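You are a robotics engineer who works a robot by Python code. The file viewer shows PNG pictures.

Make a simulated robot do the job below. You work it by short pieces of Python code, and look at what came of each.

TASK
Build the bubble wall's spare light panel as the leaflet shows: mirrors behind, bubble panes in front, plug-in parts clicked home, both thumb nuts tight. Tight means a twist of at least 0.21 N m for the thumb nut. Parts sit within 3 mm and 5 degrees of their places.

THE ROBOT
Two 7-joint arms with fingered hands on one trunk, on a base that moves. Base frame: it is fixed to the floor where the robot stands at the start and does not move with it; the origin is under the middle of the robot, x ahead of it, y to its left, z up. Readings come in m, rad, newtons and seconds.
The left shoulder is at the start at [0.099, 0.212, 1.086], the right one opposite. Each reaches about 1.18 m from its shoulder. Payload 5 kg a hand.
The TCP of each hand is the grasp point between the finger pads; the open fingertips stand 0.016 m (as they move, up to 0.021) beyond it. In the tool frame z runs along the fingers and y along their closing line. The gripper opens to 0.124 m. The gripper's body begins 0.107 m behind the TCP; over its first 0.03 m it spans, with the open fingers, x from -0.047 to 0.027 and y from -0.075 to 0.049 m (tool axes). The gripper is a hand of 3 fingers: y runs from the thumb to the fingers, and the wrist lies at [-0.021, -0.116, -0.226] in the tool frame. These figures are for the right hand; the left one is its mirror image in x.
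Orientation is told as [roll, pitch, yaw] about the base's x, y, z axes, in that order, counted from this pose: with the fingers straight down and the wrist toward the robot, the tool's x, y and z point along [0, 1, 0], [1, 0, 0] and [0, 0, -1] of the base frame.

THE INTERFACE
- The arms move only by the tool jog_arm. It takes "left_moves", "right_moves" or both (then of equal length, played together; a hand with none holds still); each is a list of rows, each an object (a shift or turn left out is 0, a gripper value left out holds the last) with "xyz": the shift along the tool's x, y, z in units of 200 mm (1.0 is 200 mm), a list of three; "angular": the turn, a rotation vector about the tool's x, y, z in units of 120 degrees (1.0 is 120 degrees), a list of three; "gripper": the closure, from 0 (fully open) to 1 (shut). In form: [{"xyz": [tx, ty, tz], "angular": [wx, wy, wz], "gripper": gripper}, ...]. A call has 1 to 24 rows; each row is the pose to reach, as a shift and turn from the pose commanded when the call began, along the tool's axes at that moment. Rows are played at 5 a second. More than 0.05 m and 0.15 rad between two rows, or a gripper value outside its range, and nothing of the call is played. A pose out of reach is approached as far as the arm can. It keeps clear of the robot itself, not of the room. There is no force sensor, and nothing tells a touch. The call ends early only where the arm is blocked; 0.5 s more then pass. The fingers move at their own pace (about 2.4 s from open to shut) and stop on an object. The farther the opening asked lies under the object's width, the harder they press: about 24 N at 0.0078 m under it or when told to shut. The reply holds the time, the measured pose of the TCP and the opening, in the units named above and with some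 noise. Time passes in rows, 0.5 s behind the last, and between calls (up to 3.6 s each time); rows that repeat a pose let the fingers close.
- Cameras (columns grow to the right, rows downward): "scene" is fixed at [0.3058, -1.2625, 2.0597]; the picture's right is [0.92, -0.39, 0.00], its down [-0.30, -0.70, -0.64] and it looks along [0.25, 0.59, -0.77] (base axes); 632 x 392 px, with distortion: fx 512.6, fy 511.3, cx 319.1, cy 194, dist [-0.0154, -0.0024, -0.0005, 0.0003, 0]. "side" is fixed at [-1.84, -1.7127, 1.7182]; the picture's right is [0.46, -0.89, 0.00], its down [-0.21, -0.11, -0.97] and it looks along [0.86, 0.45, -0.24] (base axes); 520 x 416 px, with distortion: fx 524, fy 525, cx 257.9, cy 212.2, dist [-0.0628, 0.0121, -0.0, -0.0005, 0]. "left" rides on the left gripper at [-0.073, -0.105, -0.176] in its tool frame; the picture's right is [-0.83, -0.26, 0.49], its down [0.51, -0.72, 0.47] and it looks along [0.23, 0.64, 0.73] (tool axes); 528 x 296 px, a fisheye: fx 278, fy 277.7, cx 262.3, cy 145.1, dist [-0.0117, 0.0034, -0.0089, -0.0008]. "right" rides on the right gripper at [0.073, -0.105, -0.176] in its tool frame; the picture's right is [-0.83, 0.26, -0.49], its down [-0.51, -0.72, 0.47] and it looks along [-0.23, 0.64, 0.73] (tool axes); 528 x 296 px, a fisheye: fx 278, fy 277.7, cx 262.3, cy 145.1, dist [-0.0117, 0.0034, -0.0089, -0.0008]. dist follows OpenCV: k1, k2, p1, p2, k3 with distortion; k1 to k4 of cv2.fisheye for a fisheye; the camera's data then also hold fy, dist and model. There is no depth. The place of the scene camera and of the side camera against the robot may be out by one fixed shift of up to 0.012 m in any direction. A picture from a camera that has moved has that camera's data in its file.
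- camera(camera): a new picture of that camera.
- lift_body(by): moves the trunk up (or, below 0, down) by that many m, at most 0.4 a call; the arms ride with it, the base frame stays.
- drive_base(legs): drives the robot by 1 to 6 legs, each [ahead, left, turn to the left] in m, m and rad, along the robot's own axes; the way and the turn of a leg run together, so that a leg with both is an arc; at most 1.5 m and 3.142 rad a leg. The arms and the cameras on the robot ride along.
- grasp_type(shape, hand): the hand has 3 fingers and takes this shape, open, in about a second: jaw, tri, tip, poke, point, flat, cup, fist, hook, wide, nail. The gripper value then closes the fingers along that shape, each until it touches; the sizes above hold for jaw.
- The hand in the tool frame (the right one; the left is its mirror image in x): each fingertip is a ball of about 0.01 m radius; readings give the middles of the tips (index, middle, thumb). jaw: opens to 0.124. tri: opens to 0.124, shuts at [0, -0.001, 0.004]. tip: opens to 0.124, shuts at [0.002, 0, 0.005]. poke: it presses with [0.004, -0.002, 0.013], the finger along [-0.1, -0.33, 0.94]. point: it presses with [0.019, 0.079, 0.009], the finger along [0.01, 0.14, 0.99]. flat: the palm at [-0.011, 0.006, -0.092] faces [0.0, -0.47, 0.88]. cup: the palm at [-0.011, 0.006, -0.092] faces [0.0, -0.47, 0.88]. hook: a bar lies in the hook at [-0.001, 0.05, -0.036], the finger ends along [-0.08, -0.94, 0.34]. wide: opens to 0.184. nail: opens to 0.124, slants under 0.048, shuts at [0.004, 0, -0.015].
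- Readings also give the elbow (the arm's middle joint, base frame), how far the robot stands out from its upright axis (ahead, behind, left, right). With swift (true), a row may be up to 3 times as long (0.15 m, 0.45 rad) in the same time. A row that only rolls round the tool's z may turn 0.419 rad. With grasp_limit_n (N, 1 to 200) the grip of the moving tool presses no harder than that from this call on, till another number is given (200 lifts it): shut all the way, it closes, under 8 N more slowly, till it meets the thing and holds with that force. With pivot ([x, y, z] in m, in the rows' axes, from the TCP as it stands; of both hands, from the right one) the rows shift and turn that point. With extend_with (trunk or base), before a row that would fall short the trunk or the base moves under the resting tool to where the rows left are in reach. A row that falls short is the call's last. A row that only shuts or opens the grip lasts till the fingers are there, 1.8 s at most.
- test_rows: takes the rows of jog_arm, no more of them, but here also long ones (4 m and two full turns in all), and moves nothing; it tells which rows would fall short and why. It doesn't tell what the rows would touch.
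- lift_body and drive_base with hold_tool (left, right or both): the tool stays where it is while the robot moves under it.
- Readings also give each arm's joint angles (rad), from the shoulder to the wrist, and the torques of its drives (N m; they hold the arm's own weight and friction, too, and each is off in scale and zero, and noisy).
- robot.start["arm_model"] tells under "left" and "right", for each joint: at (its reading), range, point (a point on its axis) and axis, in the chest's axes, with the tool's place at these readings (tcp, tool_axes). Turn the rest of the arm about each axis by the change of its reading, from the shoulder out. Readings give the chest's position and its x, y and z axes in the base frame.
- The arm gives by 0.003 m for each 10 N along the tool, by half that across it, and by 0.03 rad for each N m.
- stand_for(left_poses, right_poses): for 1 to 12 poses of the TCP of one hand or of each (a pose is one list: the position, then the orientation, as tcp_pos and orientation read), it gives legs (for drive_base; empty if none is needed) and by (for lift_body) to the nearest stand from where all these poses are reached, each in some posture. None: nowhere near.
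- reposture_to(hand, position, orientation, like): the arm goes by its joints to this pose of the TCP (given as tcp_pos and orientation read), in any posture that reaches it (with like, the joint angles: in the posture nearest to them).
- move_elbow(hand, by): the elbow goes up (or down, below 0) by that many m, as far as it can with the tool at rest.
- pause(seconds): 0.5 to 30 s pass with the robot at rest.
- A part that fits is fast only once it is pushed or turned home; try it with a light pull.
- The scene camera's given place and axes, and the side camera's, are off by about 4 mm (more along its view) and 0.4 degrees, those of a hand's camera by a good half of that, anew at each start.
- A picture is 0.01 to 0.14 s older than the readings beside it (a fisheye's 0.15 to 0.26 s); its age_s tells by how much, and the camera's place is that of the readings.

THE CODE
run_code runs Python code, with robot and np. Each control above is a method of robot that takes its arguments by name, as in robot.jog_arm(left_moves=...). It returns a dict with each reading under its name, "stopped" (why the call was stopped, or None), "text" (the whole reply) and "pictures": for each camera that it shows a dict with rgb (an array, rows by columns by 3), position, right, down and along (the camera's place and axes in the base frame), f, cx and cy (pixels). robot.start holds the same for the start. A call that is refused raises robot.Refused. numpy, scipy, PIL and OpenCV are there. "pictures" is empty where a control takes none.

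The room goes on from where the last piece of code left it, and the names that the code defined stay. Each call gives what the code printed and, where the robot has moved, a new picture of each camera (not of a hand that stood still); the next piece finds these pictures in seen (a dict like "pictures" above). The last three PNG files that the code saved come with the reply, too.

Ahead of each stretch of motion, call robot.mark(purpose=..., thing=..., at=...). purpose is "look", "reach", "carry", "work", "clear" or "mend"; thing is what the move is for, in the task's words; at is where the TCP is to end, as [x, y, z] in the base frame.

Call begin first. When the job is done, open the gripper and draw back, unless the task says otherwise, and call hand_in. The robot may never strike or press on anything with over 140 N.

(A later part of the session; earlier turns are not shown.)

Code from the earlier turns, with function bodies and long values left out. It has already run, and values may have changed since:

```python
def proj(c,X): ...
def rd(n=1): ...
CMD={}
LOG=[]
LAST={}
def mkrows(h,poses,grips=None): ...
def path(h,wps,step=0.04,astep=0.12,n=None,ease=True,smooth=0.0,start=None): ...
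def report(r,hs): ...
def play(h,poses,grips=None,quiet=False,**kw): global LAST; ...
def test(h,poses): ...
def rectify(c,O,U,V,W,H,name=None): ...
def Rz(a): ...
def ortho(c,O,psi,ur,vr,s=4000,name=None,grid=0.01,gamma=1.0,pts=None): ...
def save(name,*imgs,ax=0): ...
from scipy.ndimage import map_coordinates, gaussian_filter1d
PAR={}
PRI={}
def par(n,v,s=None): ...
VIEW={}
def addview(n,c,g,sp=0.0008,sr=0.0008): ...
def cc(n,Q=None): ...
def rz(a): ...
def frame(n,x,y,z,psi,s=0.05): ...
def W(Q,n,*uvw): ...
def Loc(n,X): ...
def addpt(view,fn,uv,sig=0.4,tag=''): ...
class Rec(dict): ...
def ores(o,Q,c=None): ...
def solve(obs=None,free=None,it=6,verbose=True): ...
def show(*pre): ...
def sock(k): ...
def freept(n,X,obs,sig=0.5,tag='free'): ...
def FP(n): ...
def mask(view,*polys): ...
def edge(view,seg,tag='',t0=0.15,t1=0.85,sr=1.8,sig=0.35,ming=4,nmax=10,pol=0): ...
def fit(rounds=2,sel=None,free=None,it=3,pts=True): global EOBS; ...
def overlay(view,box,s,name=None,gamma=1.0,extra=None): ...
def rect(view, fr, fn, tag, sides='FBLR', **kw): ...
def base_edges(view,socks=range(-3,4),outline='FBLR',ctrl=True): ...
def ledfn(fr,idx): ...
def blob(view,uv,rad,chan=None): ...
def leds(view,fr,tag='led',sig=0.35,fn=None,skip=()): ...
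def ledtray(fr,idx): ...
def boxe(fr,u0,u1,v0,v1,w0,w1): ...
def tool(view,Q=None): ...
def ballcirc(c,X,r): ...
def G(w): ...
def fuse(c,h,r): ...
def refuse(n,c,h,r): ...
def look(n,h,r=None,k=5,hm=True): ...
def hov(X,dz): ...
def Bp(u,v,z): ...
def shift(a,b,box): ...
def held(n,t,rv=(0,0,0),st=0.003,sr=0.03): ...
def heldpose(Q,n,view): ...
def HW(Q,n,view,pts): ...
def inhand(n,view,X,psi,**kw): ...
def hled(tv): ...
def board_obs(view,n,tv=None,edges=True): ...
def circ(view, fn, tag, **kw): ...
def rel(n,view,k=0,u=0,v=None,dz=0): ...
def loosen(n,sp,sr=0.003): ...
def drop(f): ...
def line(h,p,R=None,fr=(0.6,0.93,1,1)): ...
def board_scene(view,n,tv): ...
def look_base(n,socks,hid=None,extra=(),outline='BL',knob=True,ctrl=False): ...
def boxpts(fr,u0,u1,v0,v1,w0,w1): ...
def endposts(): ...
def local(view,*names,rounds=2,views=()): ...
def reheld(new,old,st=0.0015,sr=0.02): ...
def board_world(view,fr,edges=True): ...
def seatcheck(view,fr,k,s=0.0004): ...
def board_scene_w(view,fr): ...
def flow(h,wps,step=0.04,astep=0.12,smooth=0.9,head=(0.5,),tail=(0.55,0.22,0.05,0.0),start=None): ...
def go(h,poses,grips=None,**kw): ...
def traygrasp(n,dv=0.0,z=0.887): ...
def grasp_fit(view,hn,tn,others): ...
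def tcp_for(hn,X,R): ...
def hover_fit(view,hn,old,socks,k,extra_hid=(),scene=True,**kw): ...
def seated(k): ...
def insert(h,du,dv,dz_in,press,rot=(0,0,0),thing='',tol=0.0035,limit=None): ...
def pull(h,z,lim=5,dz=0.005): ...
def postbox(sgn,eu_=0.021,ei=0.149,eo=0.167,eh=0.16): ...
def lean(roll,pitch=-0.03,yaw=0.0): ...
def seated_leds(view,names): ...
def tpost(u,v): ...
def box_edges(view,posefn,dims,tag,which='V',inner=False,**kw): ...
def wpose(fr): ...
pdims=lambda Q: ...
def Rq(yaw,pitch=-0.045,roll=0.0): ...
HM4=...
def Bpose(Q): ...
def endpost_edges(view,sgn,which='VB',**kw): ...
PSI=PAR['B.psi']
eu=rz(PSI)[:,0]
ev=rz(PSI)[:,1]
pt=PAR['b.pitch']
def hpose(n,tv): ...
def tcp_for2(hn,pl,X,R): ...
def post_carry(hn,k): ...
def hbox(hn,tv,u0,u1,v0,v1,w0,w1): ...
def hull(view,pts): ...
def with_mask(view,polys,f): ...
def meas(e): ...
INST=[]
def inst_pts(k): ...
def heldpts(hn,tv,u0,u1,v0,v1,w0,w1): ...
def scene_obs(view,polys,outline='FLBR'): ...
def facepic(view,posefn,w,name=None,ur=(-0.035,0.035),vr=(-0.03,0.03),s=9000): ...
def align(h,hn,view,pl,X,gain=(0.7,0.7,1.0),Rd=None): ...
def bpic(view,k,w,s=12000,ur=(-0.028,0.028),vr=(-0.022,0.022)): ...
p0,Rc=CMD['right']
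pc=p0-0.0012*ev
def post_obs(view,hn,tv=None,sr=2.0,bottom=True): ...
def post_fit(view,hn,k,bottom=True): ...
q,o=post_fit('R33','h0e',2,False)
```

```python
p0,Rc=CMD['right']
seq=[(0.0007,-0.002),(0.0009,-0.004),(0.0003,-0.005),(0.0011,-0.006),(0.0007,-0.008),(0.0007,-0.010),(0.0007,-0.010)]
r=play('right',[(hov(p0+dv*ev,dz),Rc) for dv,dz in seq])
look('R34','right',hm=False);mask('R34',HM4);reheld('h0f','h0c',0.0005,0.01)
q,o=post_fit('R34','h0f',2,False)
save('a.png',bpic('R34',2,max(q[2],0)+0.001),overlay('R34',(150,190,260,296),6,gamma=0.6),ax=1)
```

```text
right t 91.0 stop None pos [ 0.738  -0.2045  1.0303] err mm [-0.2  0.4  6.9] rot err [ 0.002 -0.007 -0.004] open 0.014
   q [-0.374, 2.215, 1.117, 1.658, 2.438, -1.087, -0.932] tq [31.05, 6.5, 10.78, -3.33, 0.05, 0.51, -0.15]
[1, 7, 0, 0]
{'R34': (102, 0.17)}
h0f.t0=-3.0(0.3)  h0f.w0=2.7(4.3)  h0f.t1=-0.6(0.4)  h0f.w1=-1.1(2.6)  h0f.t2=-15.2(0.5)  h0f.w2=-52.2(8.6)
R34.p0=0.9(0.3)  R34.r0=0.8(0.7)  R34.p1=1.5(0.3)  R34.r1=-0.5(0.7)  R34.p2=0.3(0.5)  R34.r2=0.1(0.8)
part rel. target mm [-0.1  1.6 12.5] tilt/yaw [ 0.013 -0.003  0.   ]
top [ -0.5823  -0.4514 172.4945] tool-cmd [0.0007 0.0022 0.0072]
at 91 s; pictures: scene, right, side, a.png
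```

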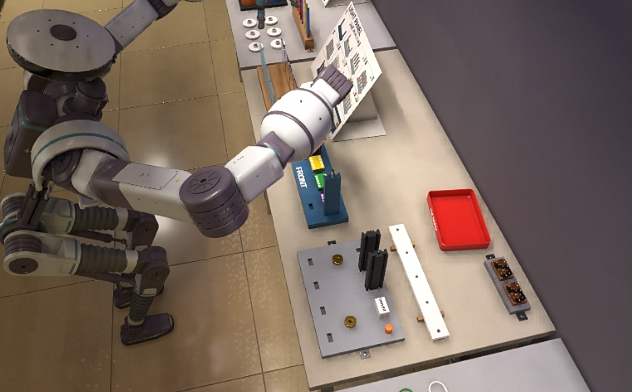

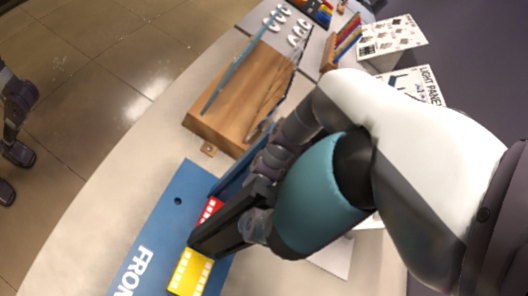

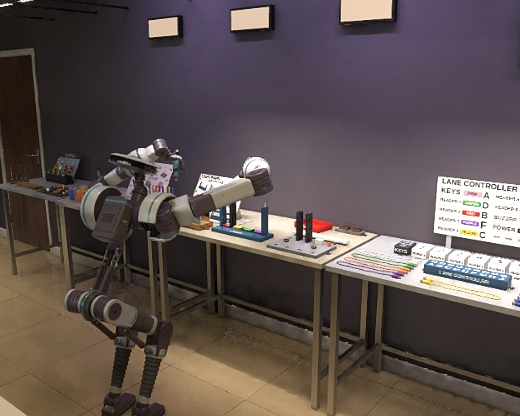

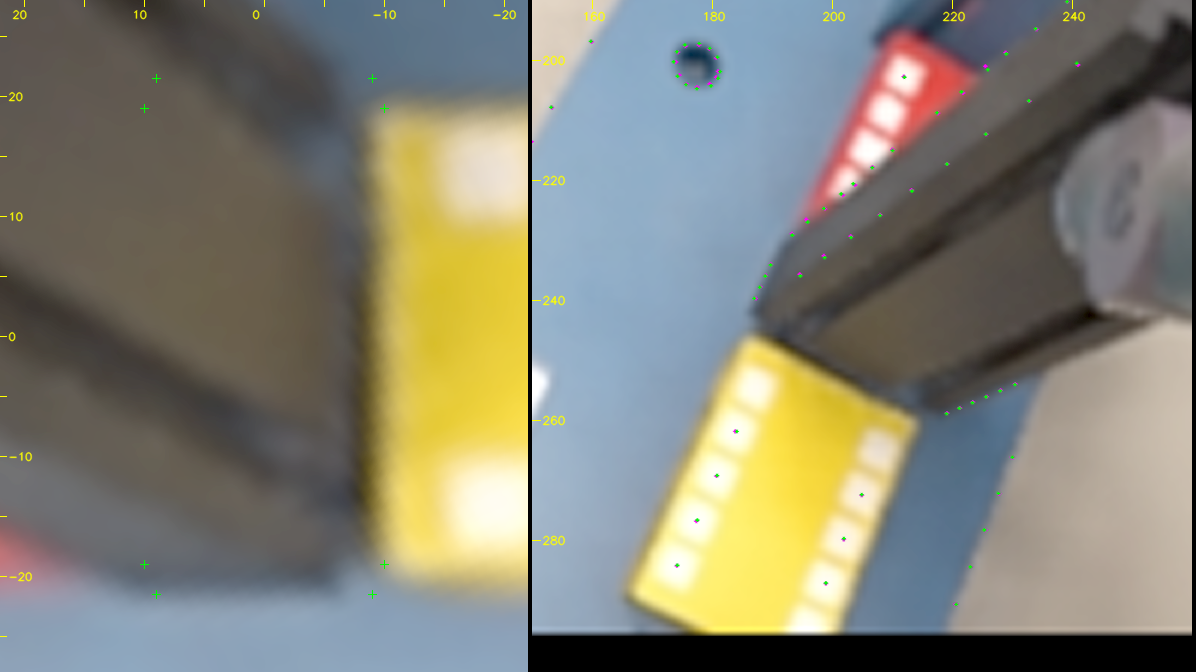

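```python
p1,Rc=CMD['right'];pc=p1-0.0014*ev
r=play('right',[(hov(p1,0.007),Rc),(hov(pc,0.013),Rc),(hov(pc,0.012),Rc),(hov(pc,0.0095),Rc),(hov(pc,0.009),Rc),(hov(pc,0.009),Rc),(hov(pc,0.009),Rc)])
look('R35','right',hm=False);mask('R35',HM4);reheld('h0g','h0c',0.0005,0.01)
q,o=post_fit('R35','h0g',2,False)
print(shift(VIEW['R31']['rgb'],VIEW['R35']['rgb'],(205,205,236,240)))
save('a.png',bpic('R35',2,q[2]+0.001),overlay('R35',(150,190,260,296),6,gamma=0.6),ax=1)
```

```text
right t 92.5 stop None pos [ 0.738  -0.2067  1.0325] err mm [ 0.  -0.5  0.1] rot err [ 0.     0.    -0.001] open 0.0143
   q [-0.368, 2.213, 1.117, 1.656, 2.442, -1.096, -0.93] tq [38.07, 7.16, 16.53, -6.34, 1.57, 0.99, -0.3]
[1, 7, 0, 0]
{'R35': (101, 0.17)}
h0g.t0=-3.1(0.3)  h0g.w0=9.6(4.3)  h0g.t1=-0.5(0.4)  h0g.w1=-0.4(2.7)  h0g.t2=-15.2(0.5)  h0g.w2=-52.6(8.7)
R35.p0=1.1(0.3)  R35.r0=1.0(0.7)  R35.p1=1.8(0.3)  R35.r1=-0.7(0.7)  R35.p2=0.5(0.5)  R35.r2=0.1(0.8)
part rel. target mm [-0.5  1.1 14.8] tilt/yaw [0.017 0.002 0.   ]
top [ -0.1497  -1.5945 174.7306] tool-cmd [0.001  0.0022 0.0004]
[ 1.4415 -1.7192]
at 93 s; pictures: scene, side, a.png
```

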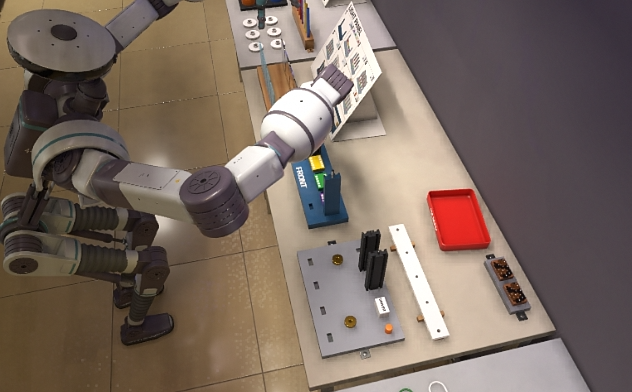

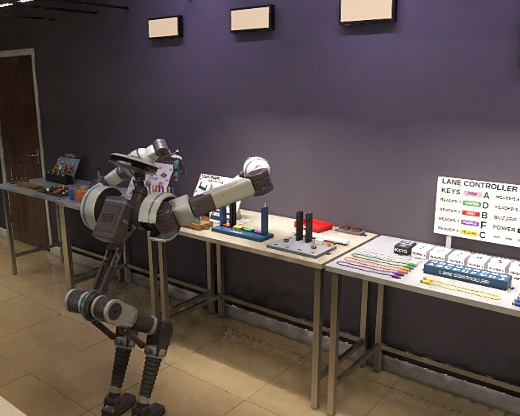

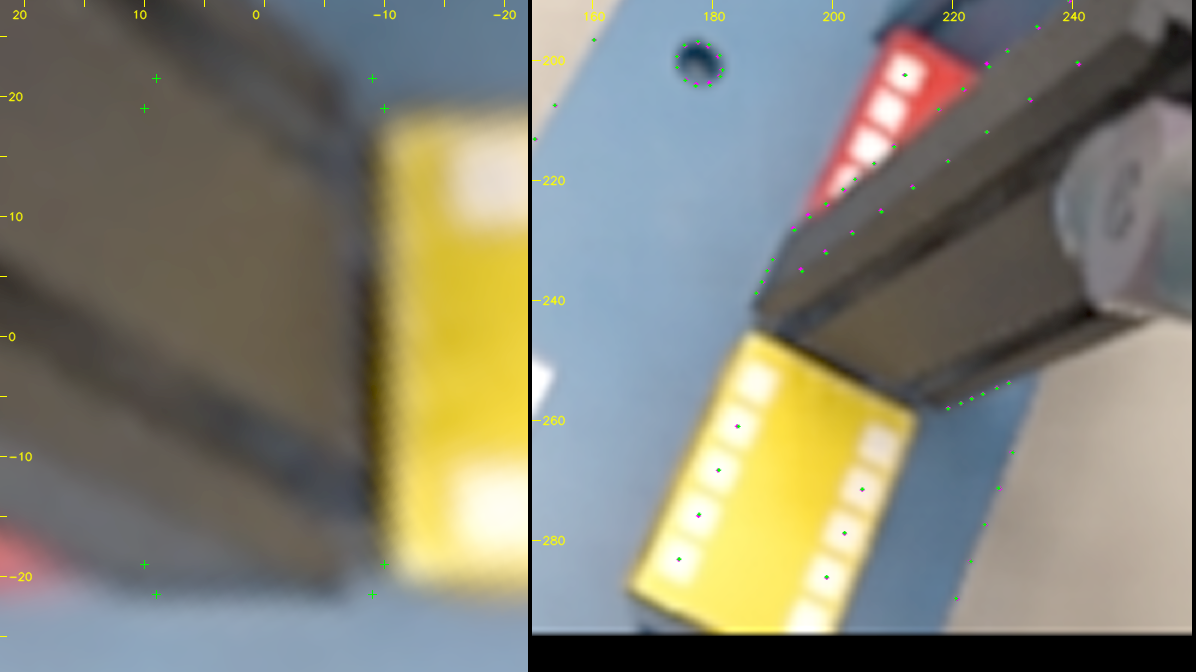

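```python
def edge_profile(view,X0,dirv,along,half,rng=0.006,n=61):
    c=cc(view);s=np.linspace(-rng,rng,n);out=0
    for a in np.linspace(-half,half,9):
        u=proj(c,np.array(X0)+np.outer(s,dirv)+a*np.array(along))
        out=out+np.stack([map_coordinates(VIEW[view]['img'][...,k],[u[:,1],u[:,0]],order=3) for k in range(3)],1)/9
    return s,out
for hn,v in[('h0c','R31'),('h0e','R33'),('h0f','R34'),('h0g','R35')]:
    for k in range(3): PRI[f'{hn}.w{k}']=(PRI[f'{hn}.w{k}'][0],0.05)
    for k in range(2): PRI[f'{hn}.t{k}']=(PRI[f'{hn}.t{k}'][0],0.002)
    local(v,hn);show(hn);rel(hn,v,2,dz=-0.16)
save('a.png',overlay('R35',(180,165,290,265),7,gamma=0.6,extra=hbox('h0g','R35',-.0215,.0215,-.0088,.0088,-.16,0)),overlay('R31',(180,165,290,265),7,gamma=0.6,extra=hbox('h0c','R31',-.0215,.0215,-.0088,.0088,-.16,0)),ax=1)
for l in LOG[-7:]: print(l['r']['right_fingertips'],l['r']['right_opening'])
```

```text
{'R31': (113, 0.24)}
h0c.t0=-2.9(0.9)  h0c.w0=-20.9(12.0)  h0c.t1=-0.1(1.7)  h0c.w1=2.4(5.9)  h0c.t2=-15.0(0.7)  h0c.w2=-32.6(17.6)
part rel. target mm [-0.6 -0.7 15.7] tilt/yaw [-0.014  0.005  0.021]
{'R33': (102, 0.15)}
h0e.t0=-3.1(0.9)  h0e.w0=-5.2(12.5)  h0e.t1=-1.0(1.7)  h0e.w1=-1.1(5.8)  h0e.t2=-15.1(0.5)  h0e.w2=-57.0(17.8)
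part rel. target mm [ 0.5 -1.3 15.9] tilt/yaw [ 0.002  0.001 -0.003]
{'R34': (102, 0.17)}
h0f.t0=-3.1(0.9)  h0f.w0=5.3(12.4)  h0f.t1=-0.8(1.7)  h0f.w1=-1.2(5.7)  h0f.t2=-15.1(0.5)  h0f.w2=-55.7(17.1)
part rel. target mm [ 0.   1.9 12.5] tilt/yaw [ 0.015 -0.003 -0.003]
{'R35': (102, 0.17)}
h0g.t0=-3.3(0.9)  h0g.w0=14.0(12.4)  h0g.t1=-0.7(1.7)  h0g.w1=0.3(5.8)  h0g.t2=-15.2(0.5)  h0g.w2=-62.5(17.4)
part rel. target mm [-0.4  1.6 14.7] tilt/yaw [ 0.021  0.003 -0.009]
[[0.0068, 0.0148, 0.0045], [-0.0153, 0.016, 0.0047], [0.0016, -0.0184, 0.0028]] 0.0132
[[0.0068, 0.0148, 0.0045], [-0.0159, 0.0151, 0.0054], [0.0016, -0.0184, 0.0028]] 0.013
[[0.0068, 0.0148, 0.0045], [-0.0159, 0.0151, 0.0054], [-0.0004, -0.0169, 0.0037]] 0.013
[[0.0068, 0.0148, 0.0045], [-0.0152, 0.0147, 0.0039], [-0.0004, -0.0169, 0.0037]] 0.0131
[[0.0068, 0.0148, 0.0045], [-0.0152, 0.0147, 0.0039], [-0.0004, -0.0169, 0.0037]] 0.0129
[[0.0087, 0.0135, 0.0039], [-0.0151, 0.015, 0.0038], [-0.0004, -0.0169, 0.0037]] 0.014
[[0.0087, 0.0135, 0.0039], [-0.0151, 0.015, 0.0038], [-0.0004, -0.0169, 0.0037]] 0.0143
at 93 s; pictures: a.png
```

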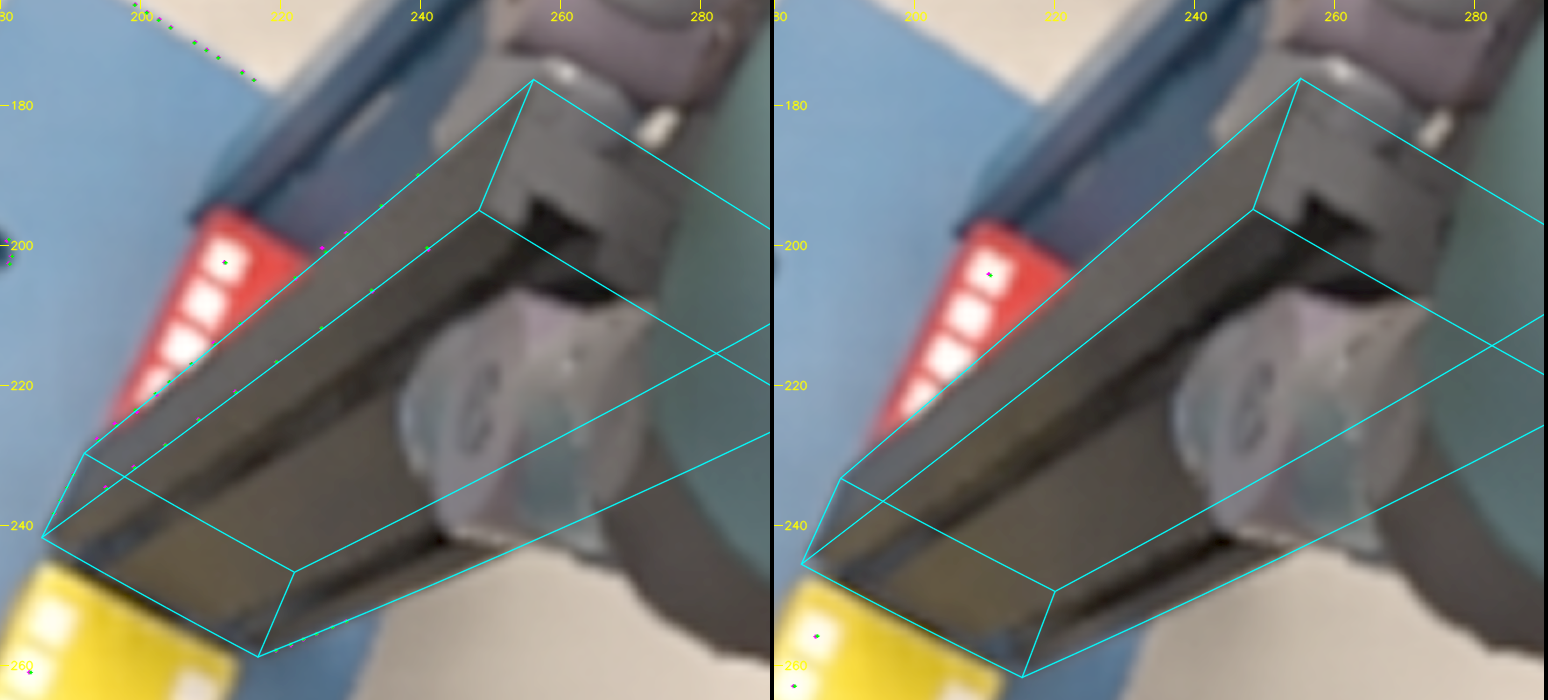

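```python
tp,tR=align('right','h0g','R35',(0,0,-0.16),W(PAR,'B',0,pt-0.0006,0.0145),gain=(0.8,0.5,0.5))
r=play('right',[(tp,tR)]*4)
look('R36','right',hm=False);mask('R36',HM4);reheld('h0h','h0g',0.001,0.03);PRI['h0h.t2']=(PAR['h0g.t2'],0.0005);PRI['h0h.w2']=(-0.055,0.008)
q,o=post_fit('R36','h0h',2,False)
print(shift(VIEW['R35']['rgb'],VIEW['R36']['rgb'],(205,205,236,240)))
save('a.png',bpic('R36',2,q[2]+0.001),overlay('R36',(150,190,260,296),6,gamma=0.6),ax=1)
```

```text
right t 93.4 stop None pos [ 0.7373 -0.2063  1.033 ] err mm [-0.9 -0.2  0.8] rot err [0.001 0.005 0.002] open 0.0143
   q [-0.368, 2.225, 1.114, 1.649, 2.438, -1.11, -0.93] tq [37.62, 7.77, 15.81, -4.78, 1.41, 0.97, -0.12]
[1, 9, 0, 0]
{'R36': (105, 0.18)}
h0h.t0=-3.2(0.5)  h0h.w0=13.4(6.9)  h0h.t1=-0.7(0.9)  h0h.w1=-0.2(3.7)  h0h.t2=-15.2(0.5)  h0h.w2=-56.3(7.4)
R36.p0=1.9(0.3)  R36.r0=1.0(0.7)  R36.p1=2.1(0.3)  R36.r1=-1.1(0.7)  R36.p2=0.1(0.5)  R36.r2=-0.1(0.8)
part rel. target mm [-0.9 -0.4 14.3] tilt/yaw [0.004 0.007 0.006]
top [  0.1487  -1.0727 174.3138] tool-cmd [0.0009 0.0024 0.0002]
[ 1.5286 -1.1387]
at 93 s; pictures: scene, side, a.png
```

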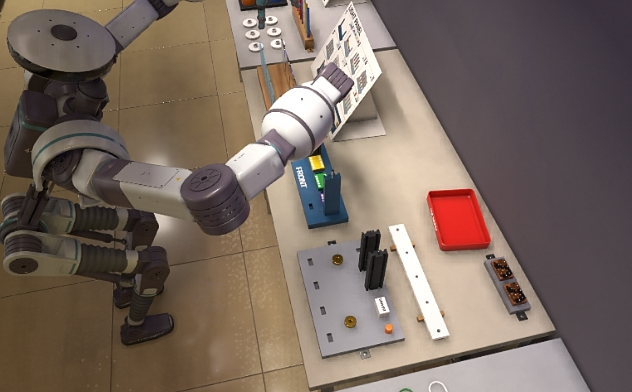

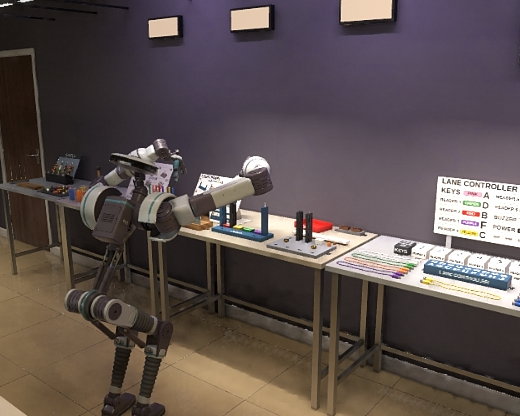

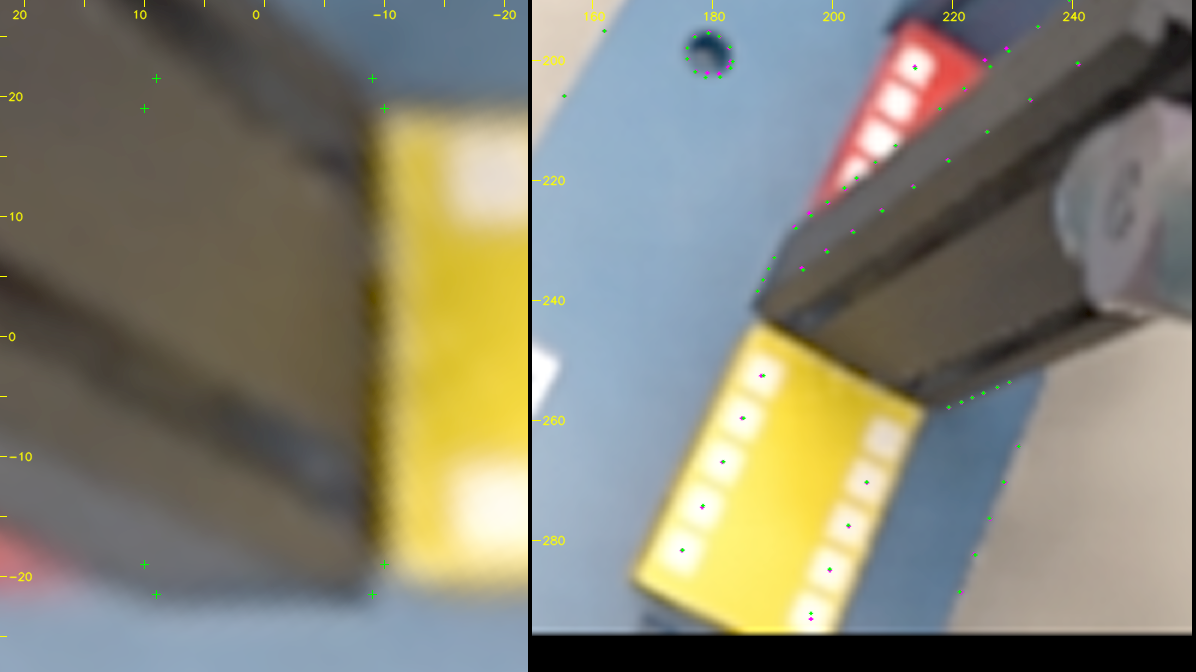

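```python
p0,Rc=CMD['right'];pc=p0+0.0008*eu-0.0001*ev
r=play('right',[(hov(pc,d),Rc) for d in(-0.0005,-0.002,-0.004,-0.006,-0.007,-0.007)])
look('R37','right',hm=False);mask('R37',HM4);reheld('h0i','h0h',0.001,0.02);PRI['h0i.t2']=(PAR['h0g.t2'],0.0005);PRI['h0i.w2']=(-0.055,0.008)
q,o=post_fit('R37','h0i',2,False)
save('a.png',bpic('R37',2,q[2]+0.001),overlay('R37',(150,190,260,296),6,gamma=0.6),ax=1)
```

```text
right t 94.7 stop None pos [ 0.7399 -0.2058  1.0252] err mm [ 0.9  0.5 -0. ] rot err [0.001 0.005 0.002] open 0.0142
   q [-0.375, 2.224, 1.112, 1.651, 2.435, -1.103, -0.935] tq [38.44, 6.32, 15.12, -6.36, 1.47, 0.65, -0.18]
[1, 8, 0, 0]
{'R37': (105, 0.16)}
h0i.t0=-3.2(0.5)  h0i.w0=14.3(6.7)  h0i.t1=-0.7(0.8)  h0i.w1=2.9(3.7)  h0i.t2=-15.2(0.5)  h0i.w2=-55.6(7.3)
R37.p0=1.1(0.3)  R37.r0=0.8(0.7)  R37.p1=1.4(0.3)  R37.r1=-0.7(0.7)  R37.p2=0.5(0.5)  R37.r2=-0.0(0.8)
part rel. target mm [ 0.1 -0.6  7.7] tilt/yaw [0.004 0.009 0.007]
top [  1.6109  -1.2731 167.7187] tool-cmd [0.0016 0.0022 0.0006]
at 95 s; pictures: scene, right, side, a.png
```

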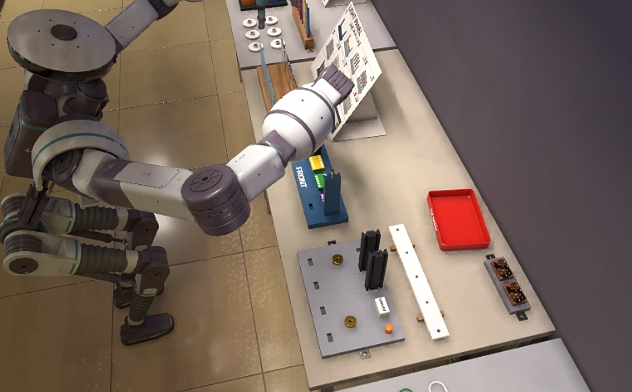

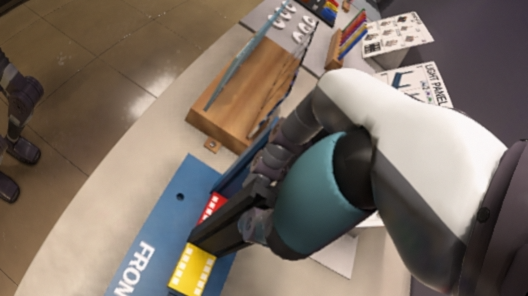

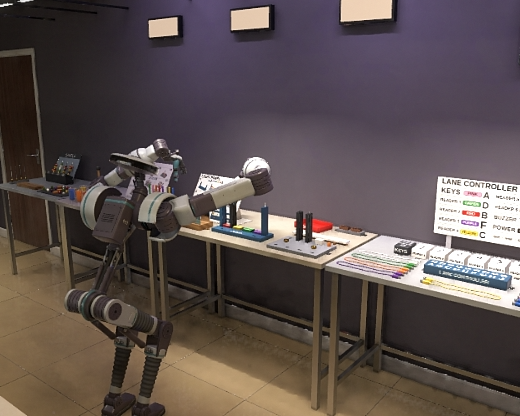

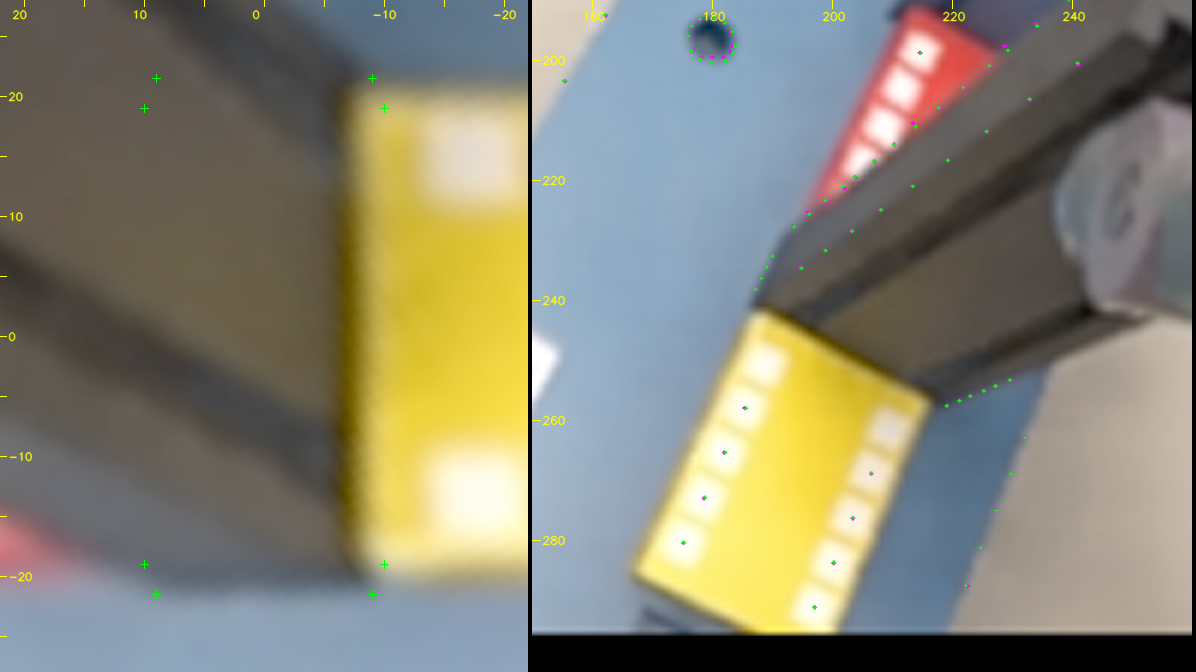

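```python
tp,tR=align('right','h0i','R37',(0,0,-0.16),W(PAR,'B',0.0001,pt-0.0006,0.0077),gain=(0.8,0.8,0.5))
robot.mark(purpose='work',thing='post',at=list(map(float,hov(tp,-0.008))))
r=play('right',[(hov(tp,d),tR) for d in(-0.002,-0.006,-0.011,-0.016,-0.021,-0.021,-0.021)])
look('R38','right',hm=False);mask('R38',HM4);reheld('h0j','h0i',0.001,0.02);PRI['h0j.t2']=(PAR['h0g.t2'],0.0005);PRI['h0j.w2']=(-0.055,0.008)
q,o=post_fit('R38','h0j',2,False)
print(shift(VIEW['R37']['rgb'],VIEW['R38']['rgb'],(248,185,272,205)),r['right_fingertips'])
save('a.png',overlay('R38',(180,165,290,265),7,gamma=0.6),overlay('R37',(180,165,290,265),7,gamma=0.6),ax=1)
```

```text
right t 96.2 stop None pos [ 0.7373 -0.2046  1.016 ] err mm [-0.7  1.  11.8] rot err [ 0.003 -0.007 -0.004] open 0.0156
   q [-0.379, 2.215, 1.101, 1.676, 2.412, -1.066, -0.93] tq [22.89, 7.52, 7.11, 0.28, -0.88, 0.18, -0.46]
[2, 8, 0, 0]
{'R38': (106, 0.17)}
h0j.t0=-3.4(0.5)  h0j.w0=12.6(6.7)  h0j.t1=-0.9(0.8)  h0j.w1=7.7(3.7)  h0j.t2=-15.2(0.5)  h0j.w2=-58.0(7.5)
R38.p0=1.2(0.3)  R38.r0=0.6(0.7)  R38.p1=1.2(0.3)  R38.r1=-0.7(0.7)  R38.p2=0.2(0.4)  R38.r2=-0.1(0.8)
part rel. target mm [ 0.  -0.3 -1.9] tilt/yaw [ 0.003 -0.006 -0.005]
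top [ -0.8903  -0.7373 158.0718] tool-cmd [0.0004 0.0026 0.0119]
[ 1.2106 -0.6455] [[0.008, 0.0141, 0.0043], [-0.0158, 0.0145, 0.0039], [0.0007, -0.016, 0.0027]]
at 96 s; pictures: scene, right, side, a.png
```

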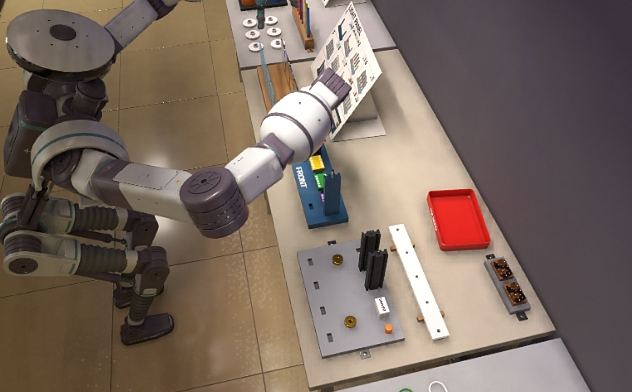

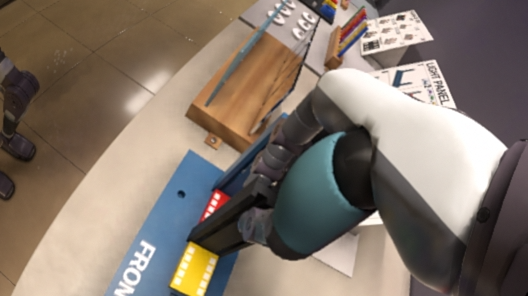

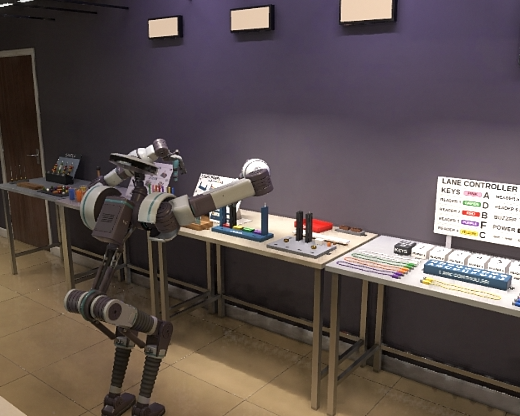

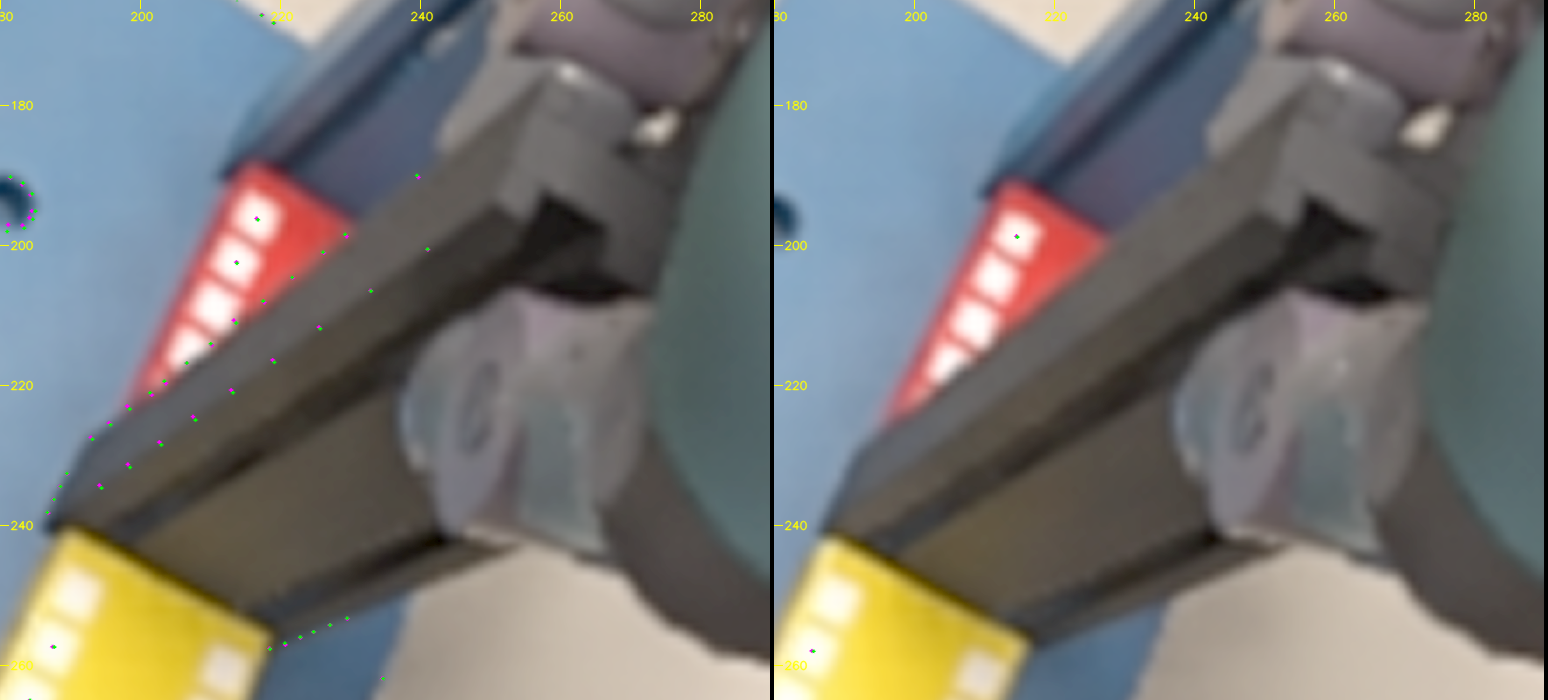

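```python
r=pull('right',1.016,5,0.007)
look('R39','right',hm=False);mask('R39',HM4);scene_obs('R39',[HM4,hull('R39',inst_pts(2))]);local('R39')
print(tool('R39')[0],tool('R38')[0])
def ipost(k): return boxe('B',-.0215,.0215,k*pt/2-.0088,k*pt/2+.0088,0,0.16)
save('a.png',overlay('R39',(180,165,290,265),7,gamma=0.6,extra=ipost(2)),overlay('R38',(180,165,290,265),7,gamma=0.6,extra=ipost(2)),ax=1)
```

```text
right t 97.7 stop None pos [ 0.7381 -0.2062  1.0223] err mm [ 0.1 -0.6 -0.7] rot err [-0.    -0.001 -0.003] open 0.013
   q [-0.37, 2.218, 1.103, 1.669, 2.419, -1.082, -0.923] tq [40.8, 7.34, 17.5, -7.56, 1.78, 1.39, 0.02]
{'R39': (78, 0.18)}
[ 0.7391 -0.2033  1.0221] [ 0.7384 -0.203   1.0161]
at 98 s; pictures: scene, right, side, a.png
```

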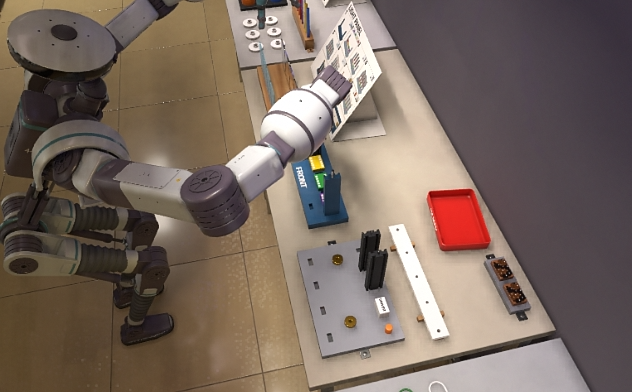

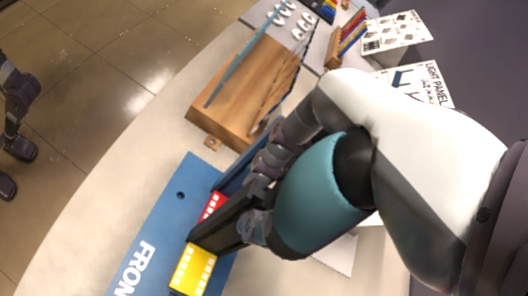

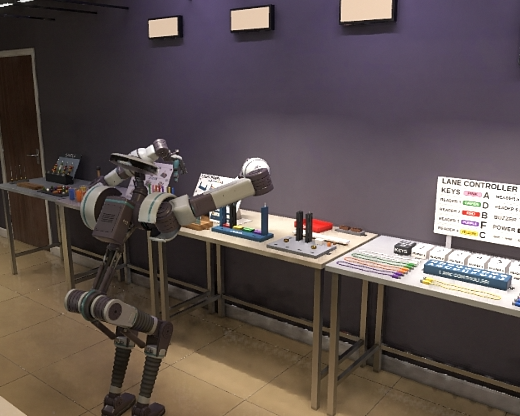

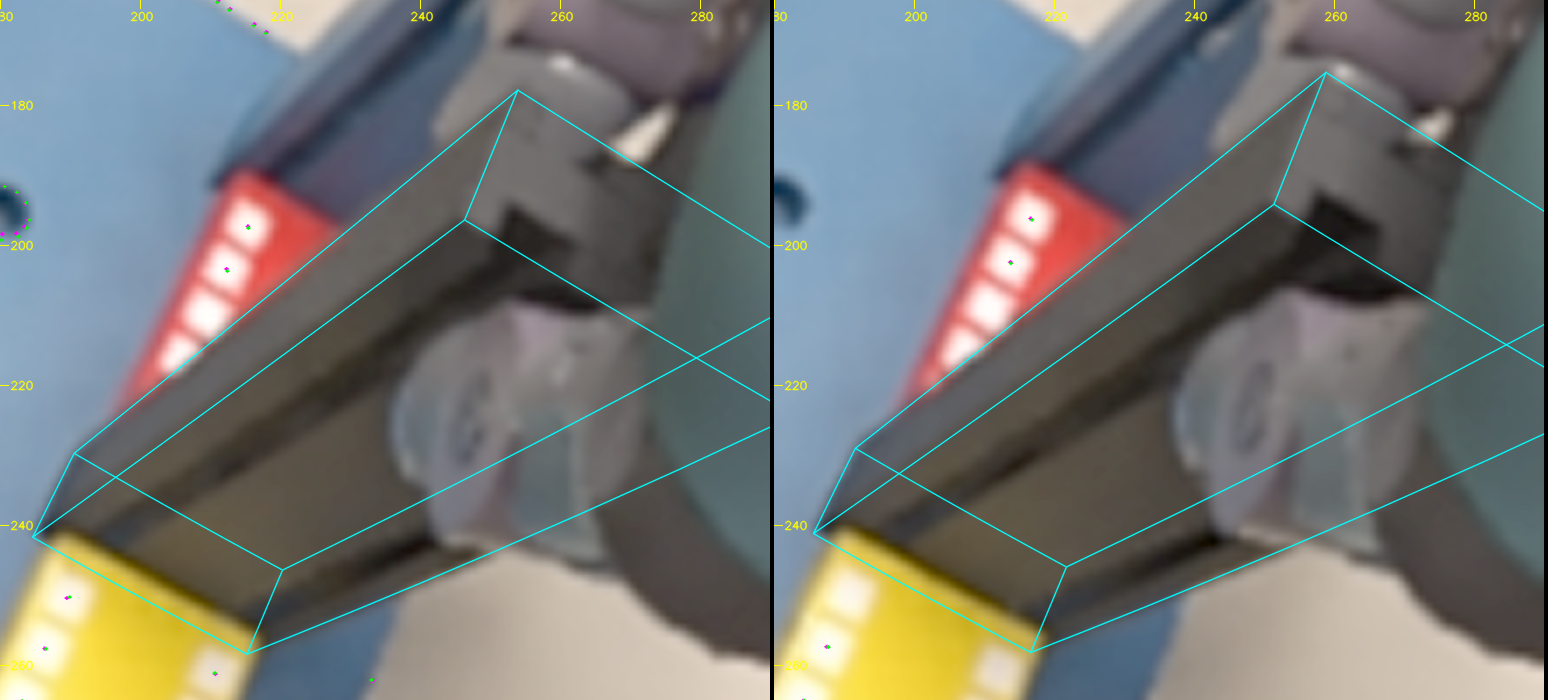

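```python
INST.append(2)
off=[l for l in LOG if abs(l['r']['time']-81.2)<0.06][0]['cmd'][0]-W(PAR,'P0',0,0,0);print(off@rz(PSI))
RQ=Rq(np.pi/2+0.045,-0.04)
def fetch_post(i):
    p0,Rc=CMD['right'];g=W(PAR,f'P{i}',0,0,0)+off;v0=Loc('B',p0)[1]
    ps=[(p0,Rc)]+flow('right',[(hov(p0,0.035),Rc,0.5),(Bp(0.01,v0-0.04,1.092),RQ),(Bp(0.04,-0.2,1.097),RQ),(hov(g,0.07)+0.03*ev,RQ),(hov(g,0.04),RQ,0.8),(g,RQ,0.35)],step=0.045,tail=(0.5,0.15,0))
    robot.mark(purpose='reach',thing='post',at=list(map(float,g)));print(len(ps))
    return go('right',ps+[ps[-1]]*2,[G(0.031)]*len(ps)+[1,1],grasp_limit_n=200)
def post_grasp_fit(view,hn,i):
    look(view,'right',hm=False);mask(view,HM4)
    base_edges(view,[],'FR',True);endpost_edges(view,-1,'VB')
    if i<2: box_edges(view,wpose(f'P{i+1}'),pdims,'tpost','VB',t1=0.8)
    rect(view,'T',lambda Q:(-Q['t.u'],Q['t.u'],-Q['t.v'],Q['t.v'],0),'tray','FL',sr=2,t0=0.03,t1=0.6,sig=0.6)
    PAR[view+'.p0']=0.001;PAR[view+'.p1']=0.0015;local(view)
    inhand(hn,view,W(PAR,f'P{i}',0,0,0),PSI,st=0.0015,sr=0.015);PRI[hn+'.t2']=(PAR[hn+'.t2'],0.0005)
    post_obs(view,hn);local(view,hn);show(hn,view)
    print(Loc('B',HW(PAR,hn,view,[(0,0,0),(0,0,-0.16)]))-Loc('B',W(PAR,f'P{i}',0,0,0)))
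r=fetch_post(1);print(r['right_fingertips'])
post_grasp_fit('R40','h1',1)
overlay('R40',(120,60,330,296),5,'a.png',gamma=0.6);
```

```text
[-0.0039 -0.0001 -0.0156]
19
right t 104.0 stop None pos [ 0.7102 -0.6402  1.0109] err mm [ 0.7  0.3 -0.7] rot err [-0.    -0.    -0.003] open 0.0145
   q [-0.394, 1.967, 1.061, 1.009, 2.431, -1.698, -1.56] tq [31.25, 13.24, 13.12, -0.8, 1.65, 0.09, -0.15]
[[0.0086, 0.0172, 0.0041], [-0.0157, 0.0173, 0.0057], [0.0001, -0.0151, 0.0023]]
{'R40': (19, 0.29)}
{'R40': (57, 0.17)}
h1.t0=-2.6(0.6)  h1.w0=-2.8(7.7)  h1.t1=-0.8(1.1)  h1.w1=-4.0(4.0)  h1.t2=-16.2(0.5)  h1.w2=0.9(10.9)
R40.p0=0.4(0.3)  R40.r0=0.5(0.7)  R40.p1=1.0(0.4)  R40.r1=-0.4(0.7)  R40.p2=0.3(0.5)  R40.r2=0.1(0.8)
[[-0.0011  0.0001  0.0001]
 [-0.0005 -0.0004 -0.1599]]
at 104 s; pictures: scene, right, side, a.png
```

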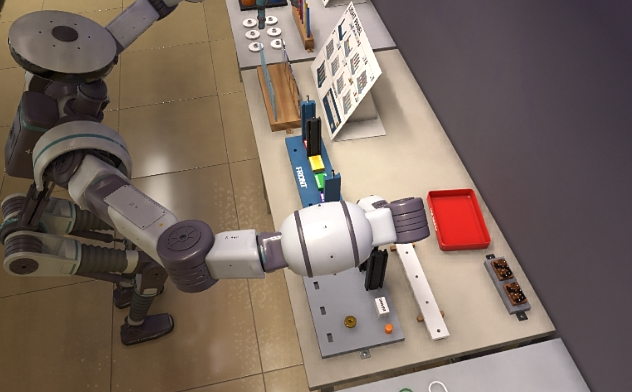

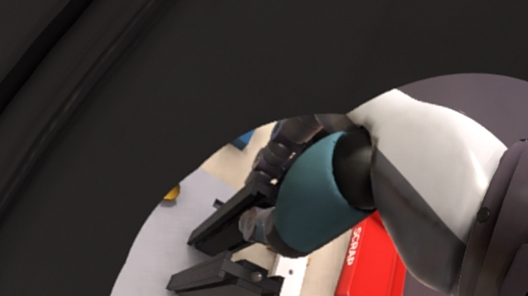

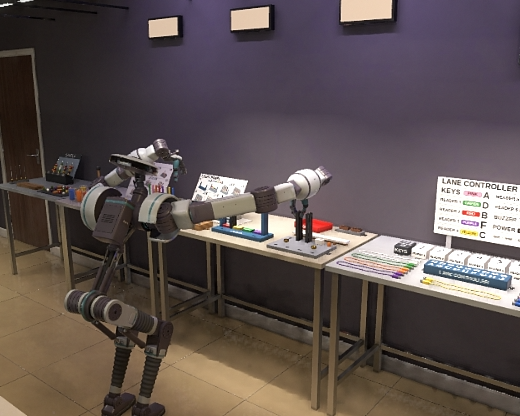

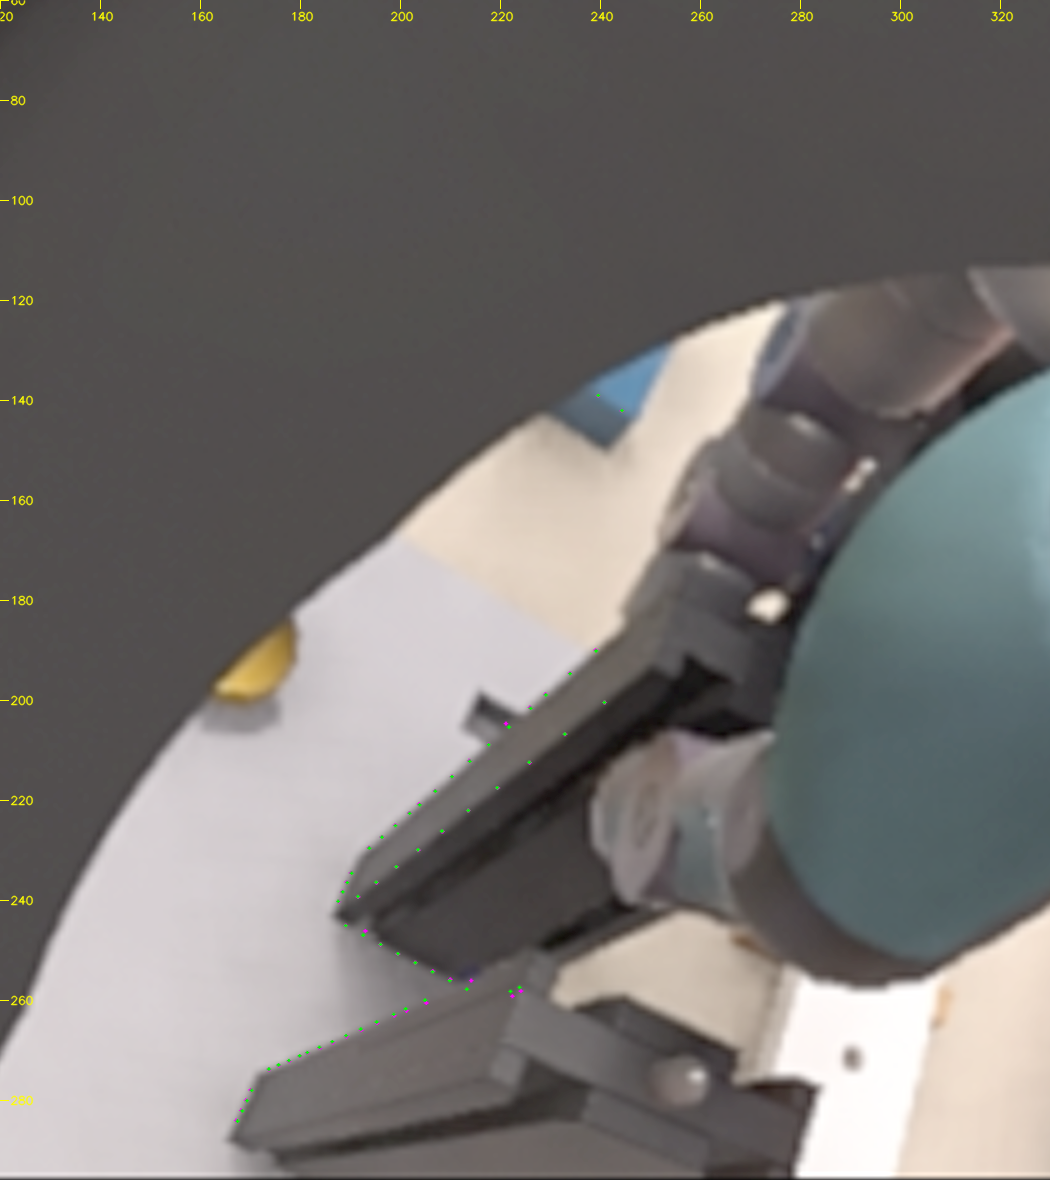

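```python
drop(lambda o:o['view'] in('R31','R32','R33','R34','R35','R37','R38','R40'))
def post_carry(hn,k):
    tp=tcp_for2(hn,(0,0,-0.16),W(PAR,'B',0,k*pt/2-0.0005,0.028),RQ)-[0.001,0.002,0];p0,Rc=CMD['right'];v0=Loc('B',p0)[1]
    robot.mark(purpose='carry',thing='post',at=list(map(float,hov(tp,-0.028))))
    wp=[(hov(p0,0.03),RQ,0.25),(Bp(0.075,-0.25,1.062),RQ),(Bp(0.082,-0.14,1.062),RQ),(Bp(0.075,k*pt/2-0.003,1.062),RQ),(hov(tp,0.008)+0.012*eu,RQ,0.7),(tp,RQ,0.4)]
    ps=flow('right',wp,step=0.038,head=(0.4,),tail=(0.55,0.22,0.05,0,0),smooth=0.7);print(len(ps))
    return go('right',ps)
r=post_carry('h1',0);print(r['right_fingertips'])
def post_look(view,hn,old,k,bottom=True,sw=0.03,sy=0.03):
    look(view,'right',hm=False);mask(view,HM4);PAR[view+'.p0']=0.001;PAR[view+'.p1']=0.0017
    reheld(hn,old,0.001,sw);PRI[hn+'.t2']=(PAR[old+'.t2'],0.0005);PRI[hn+'.w2']=(PAR[old+'.w2'],sy)
    q,o=post_fit(view,hn,k,bottom)
    save('a.png',bpic(view,k,q[2]+0.001),overlay(view,(130,150,280,296),5,gamma=0.6),ax=1);return q,o
q,o=post_look('R41','h1b','h1',0)
```

```text
21
right t 108.3 stop None pos [ 0.7256 -0.2816  1.0442] err mm [ 1.2 -0.6 -0.9] rot err [-0.    -0.    -0.003] open 0.014
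   q [-0.298, 2.126, 1.068, 1.625, 2.456, -1.203, -0.998] tq [34.07, 9.07, 15.5, -5.59, 1.62, 0.8, -0.09]
[[0.0082, 0.0155, 0.0041], [-0.0157, 0.0173, 0.0057], [0.0001, -0.0151, 0.0023]]
[0, 2, 9, 0]
{'R41': (114, 0.17)}
h1b.t0=-2.4(0.5)  h1b.w0=0.7(6.1)  h1b.t1=-0.8(0.9)  h1b.w1=6.3(3.7)  h1b.t2=-16.2(0.5)  h1b.w2=13.6(12.5)
R41.p0=1.3(0.3)  R41.r0=0.8(0.7)  R41.p1=1.4(0.3)  R41.r1=-0.8(0.7)  R41.p2=0.4(0.4)  R41.r2=-0.1(0.7)
part rel. target mm [ 0.5 -0.2 27.4] tilt/yaw [0.    0.006 0.013]
top [  1.4904  -0.2016 187.4417] tool-cmd [ 0.0033  0.0013 -0.0006]
at 108 s; pictures: scene, right, side, a.png
```

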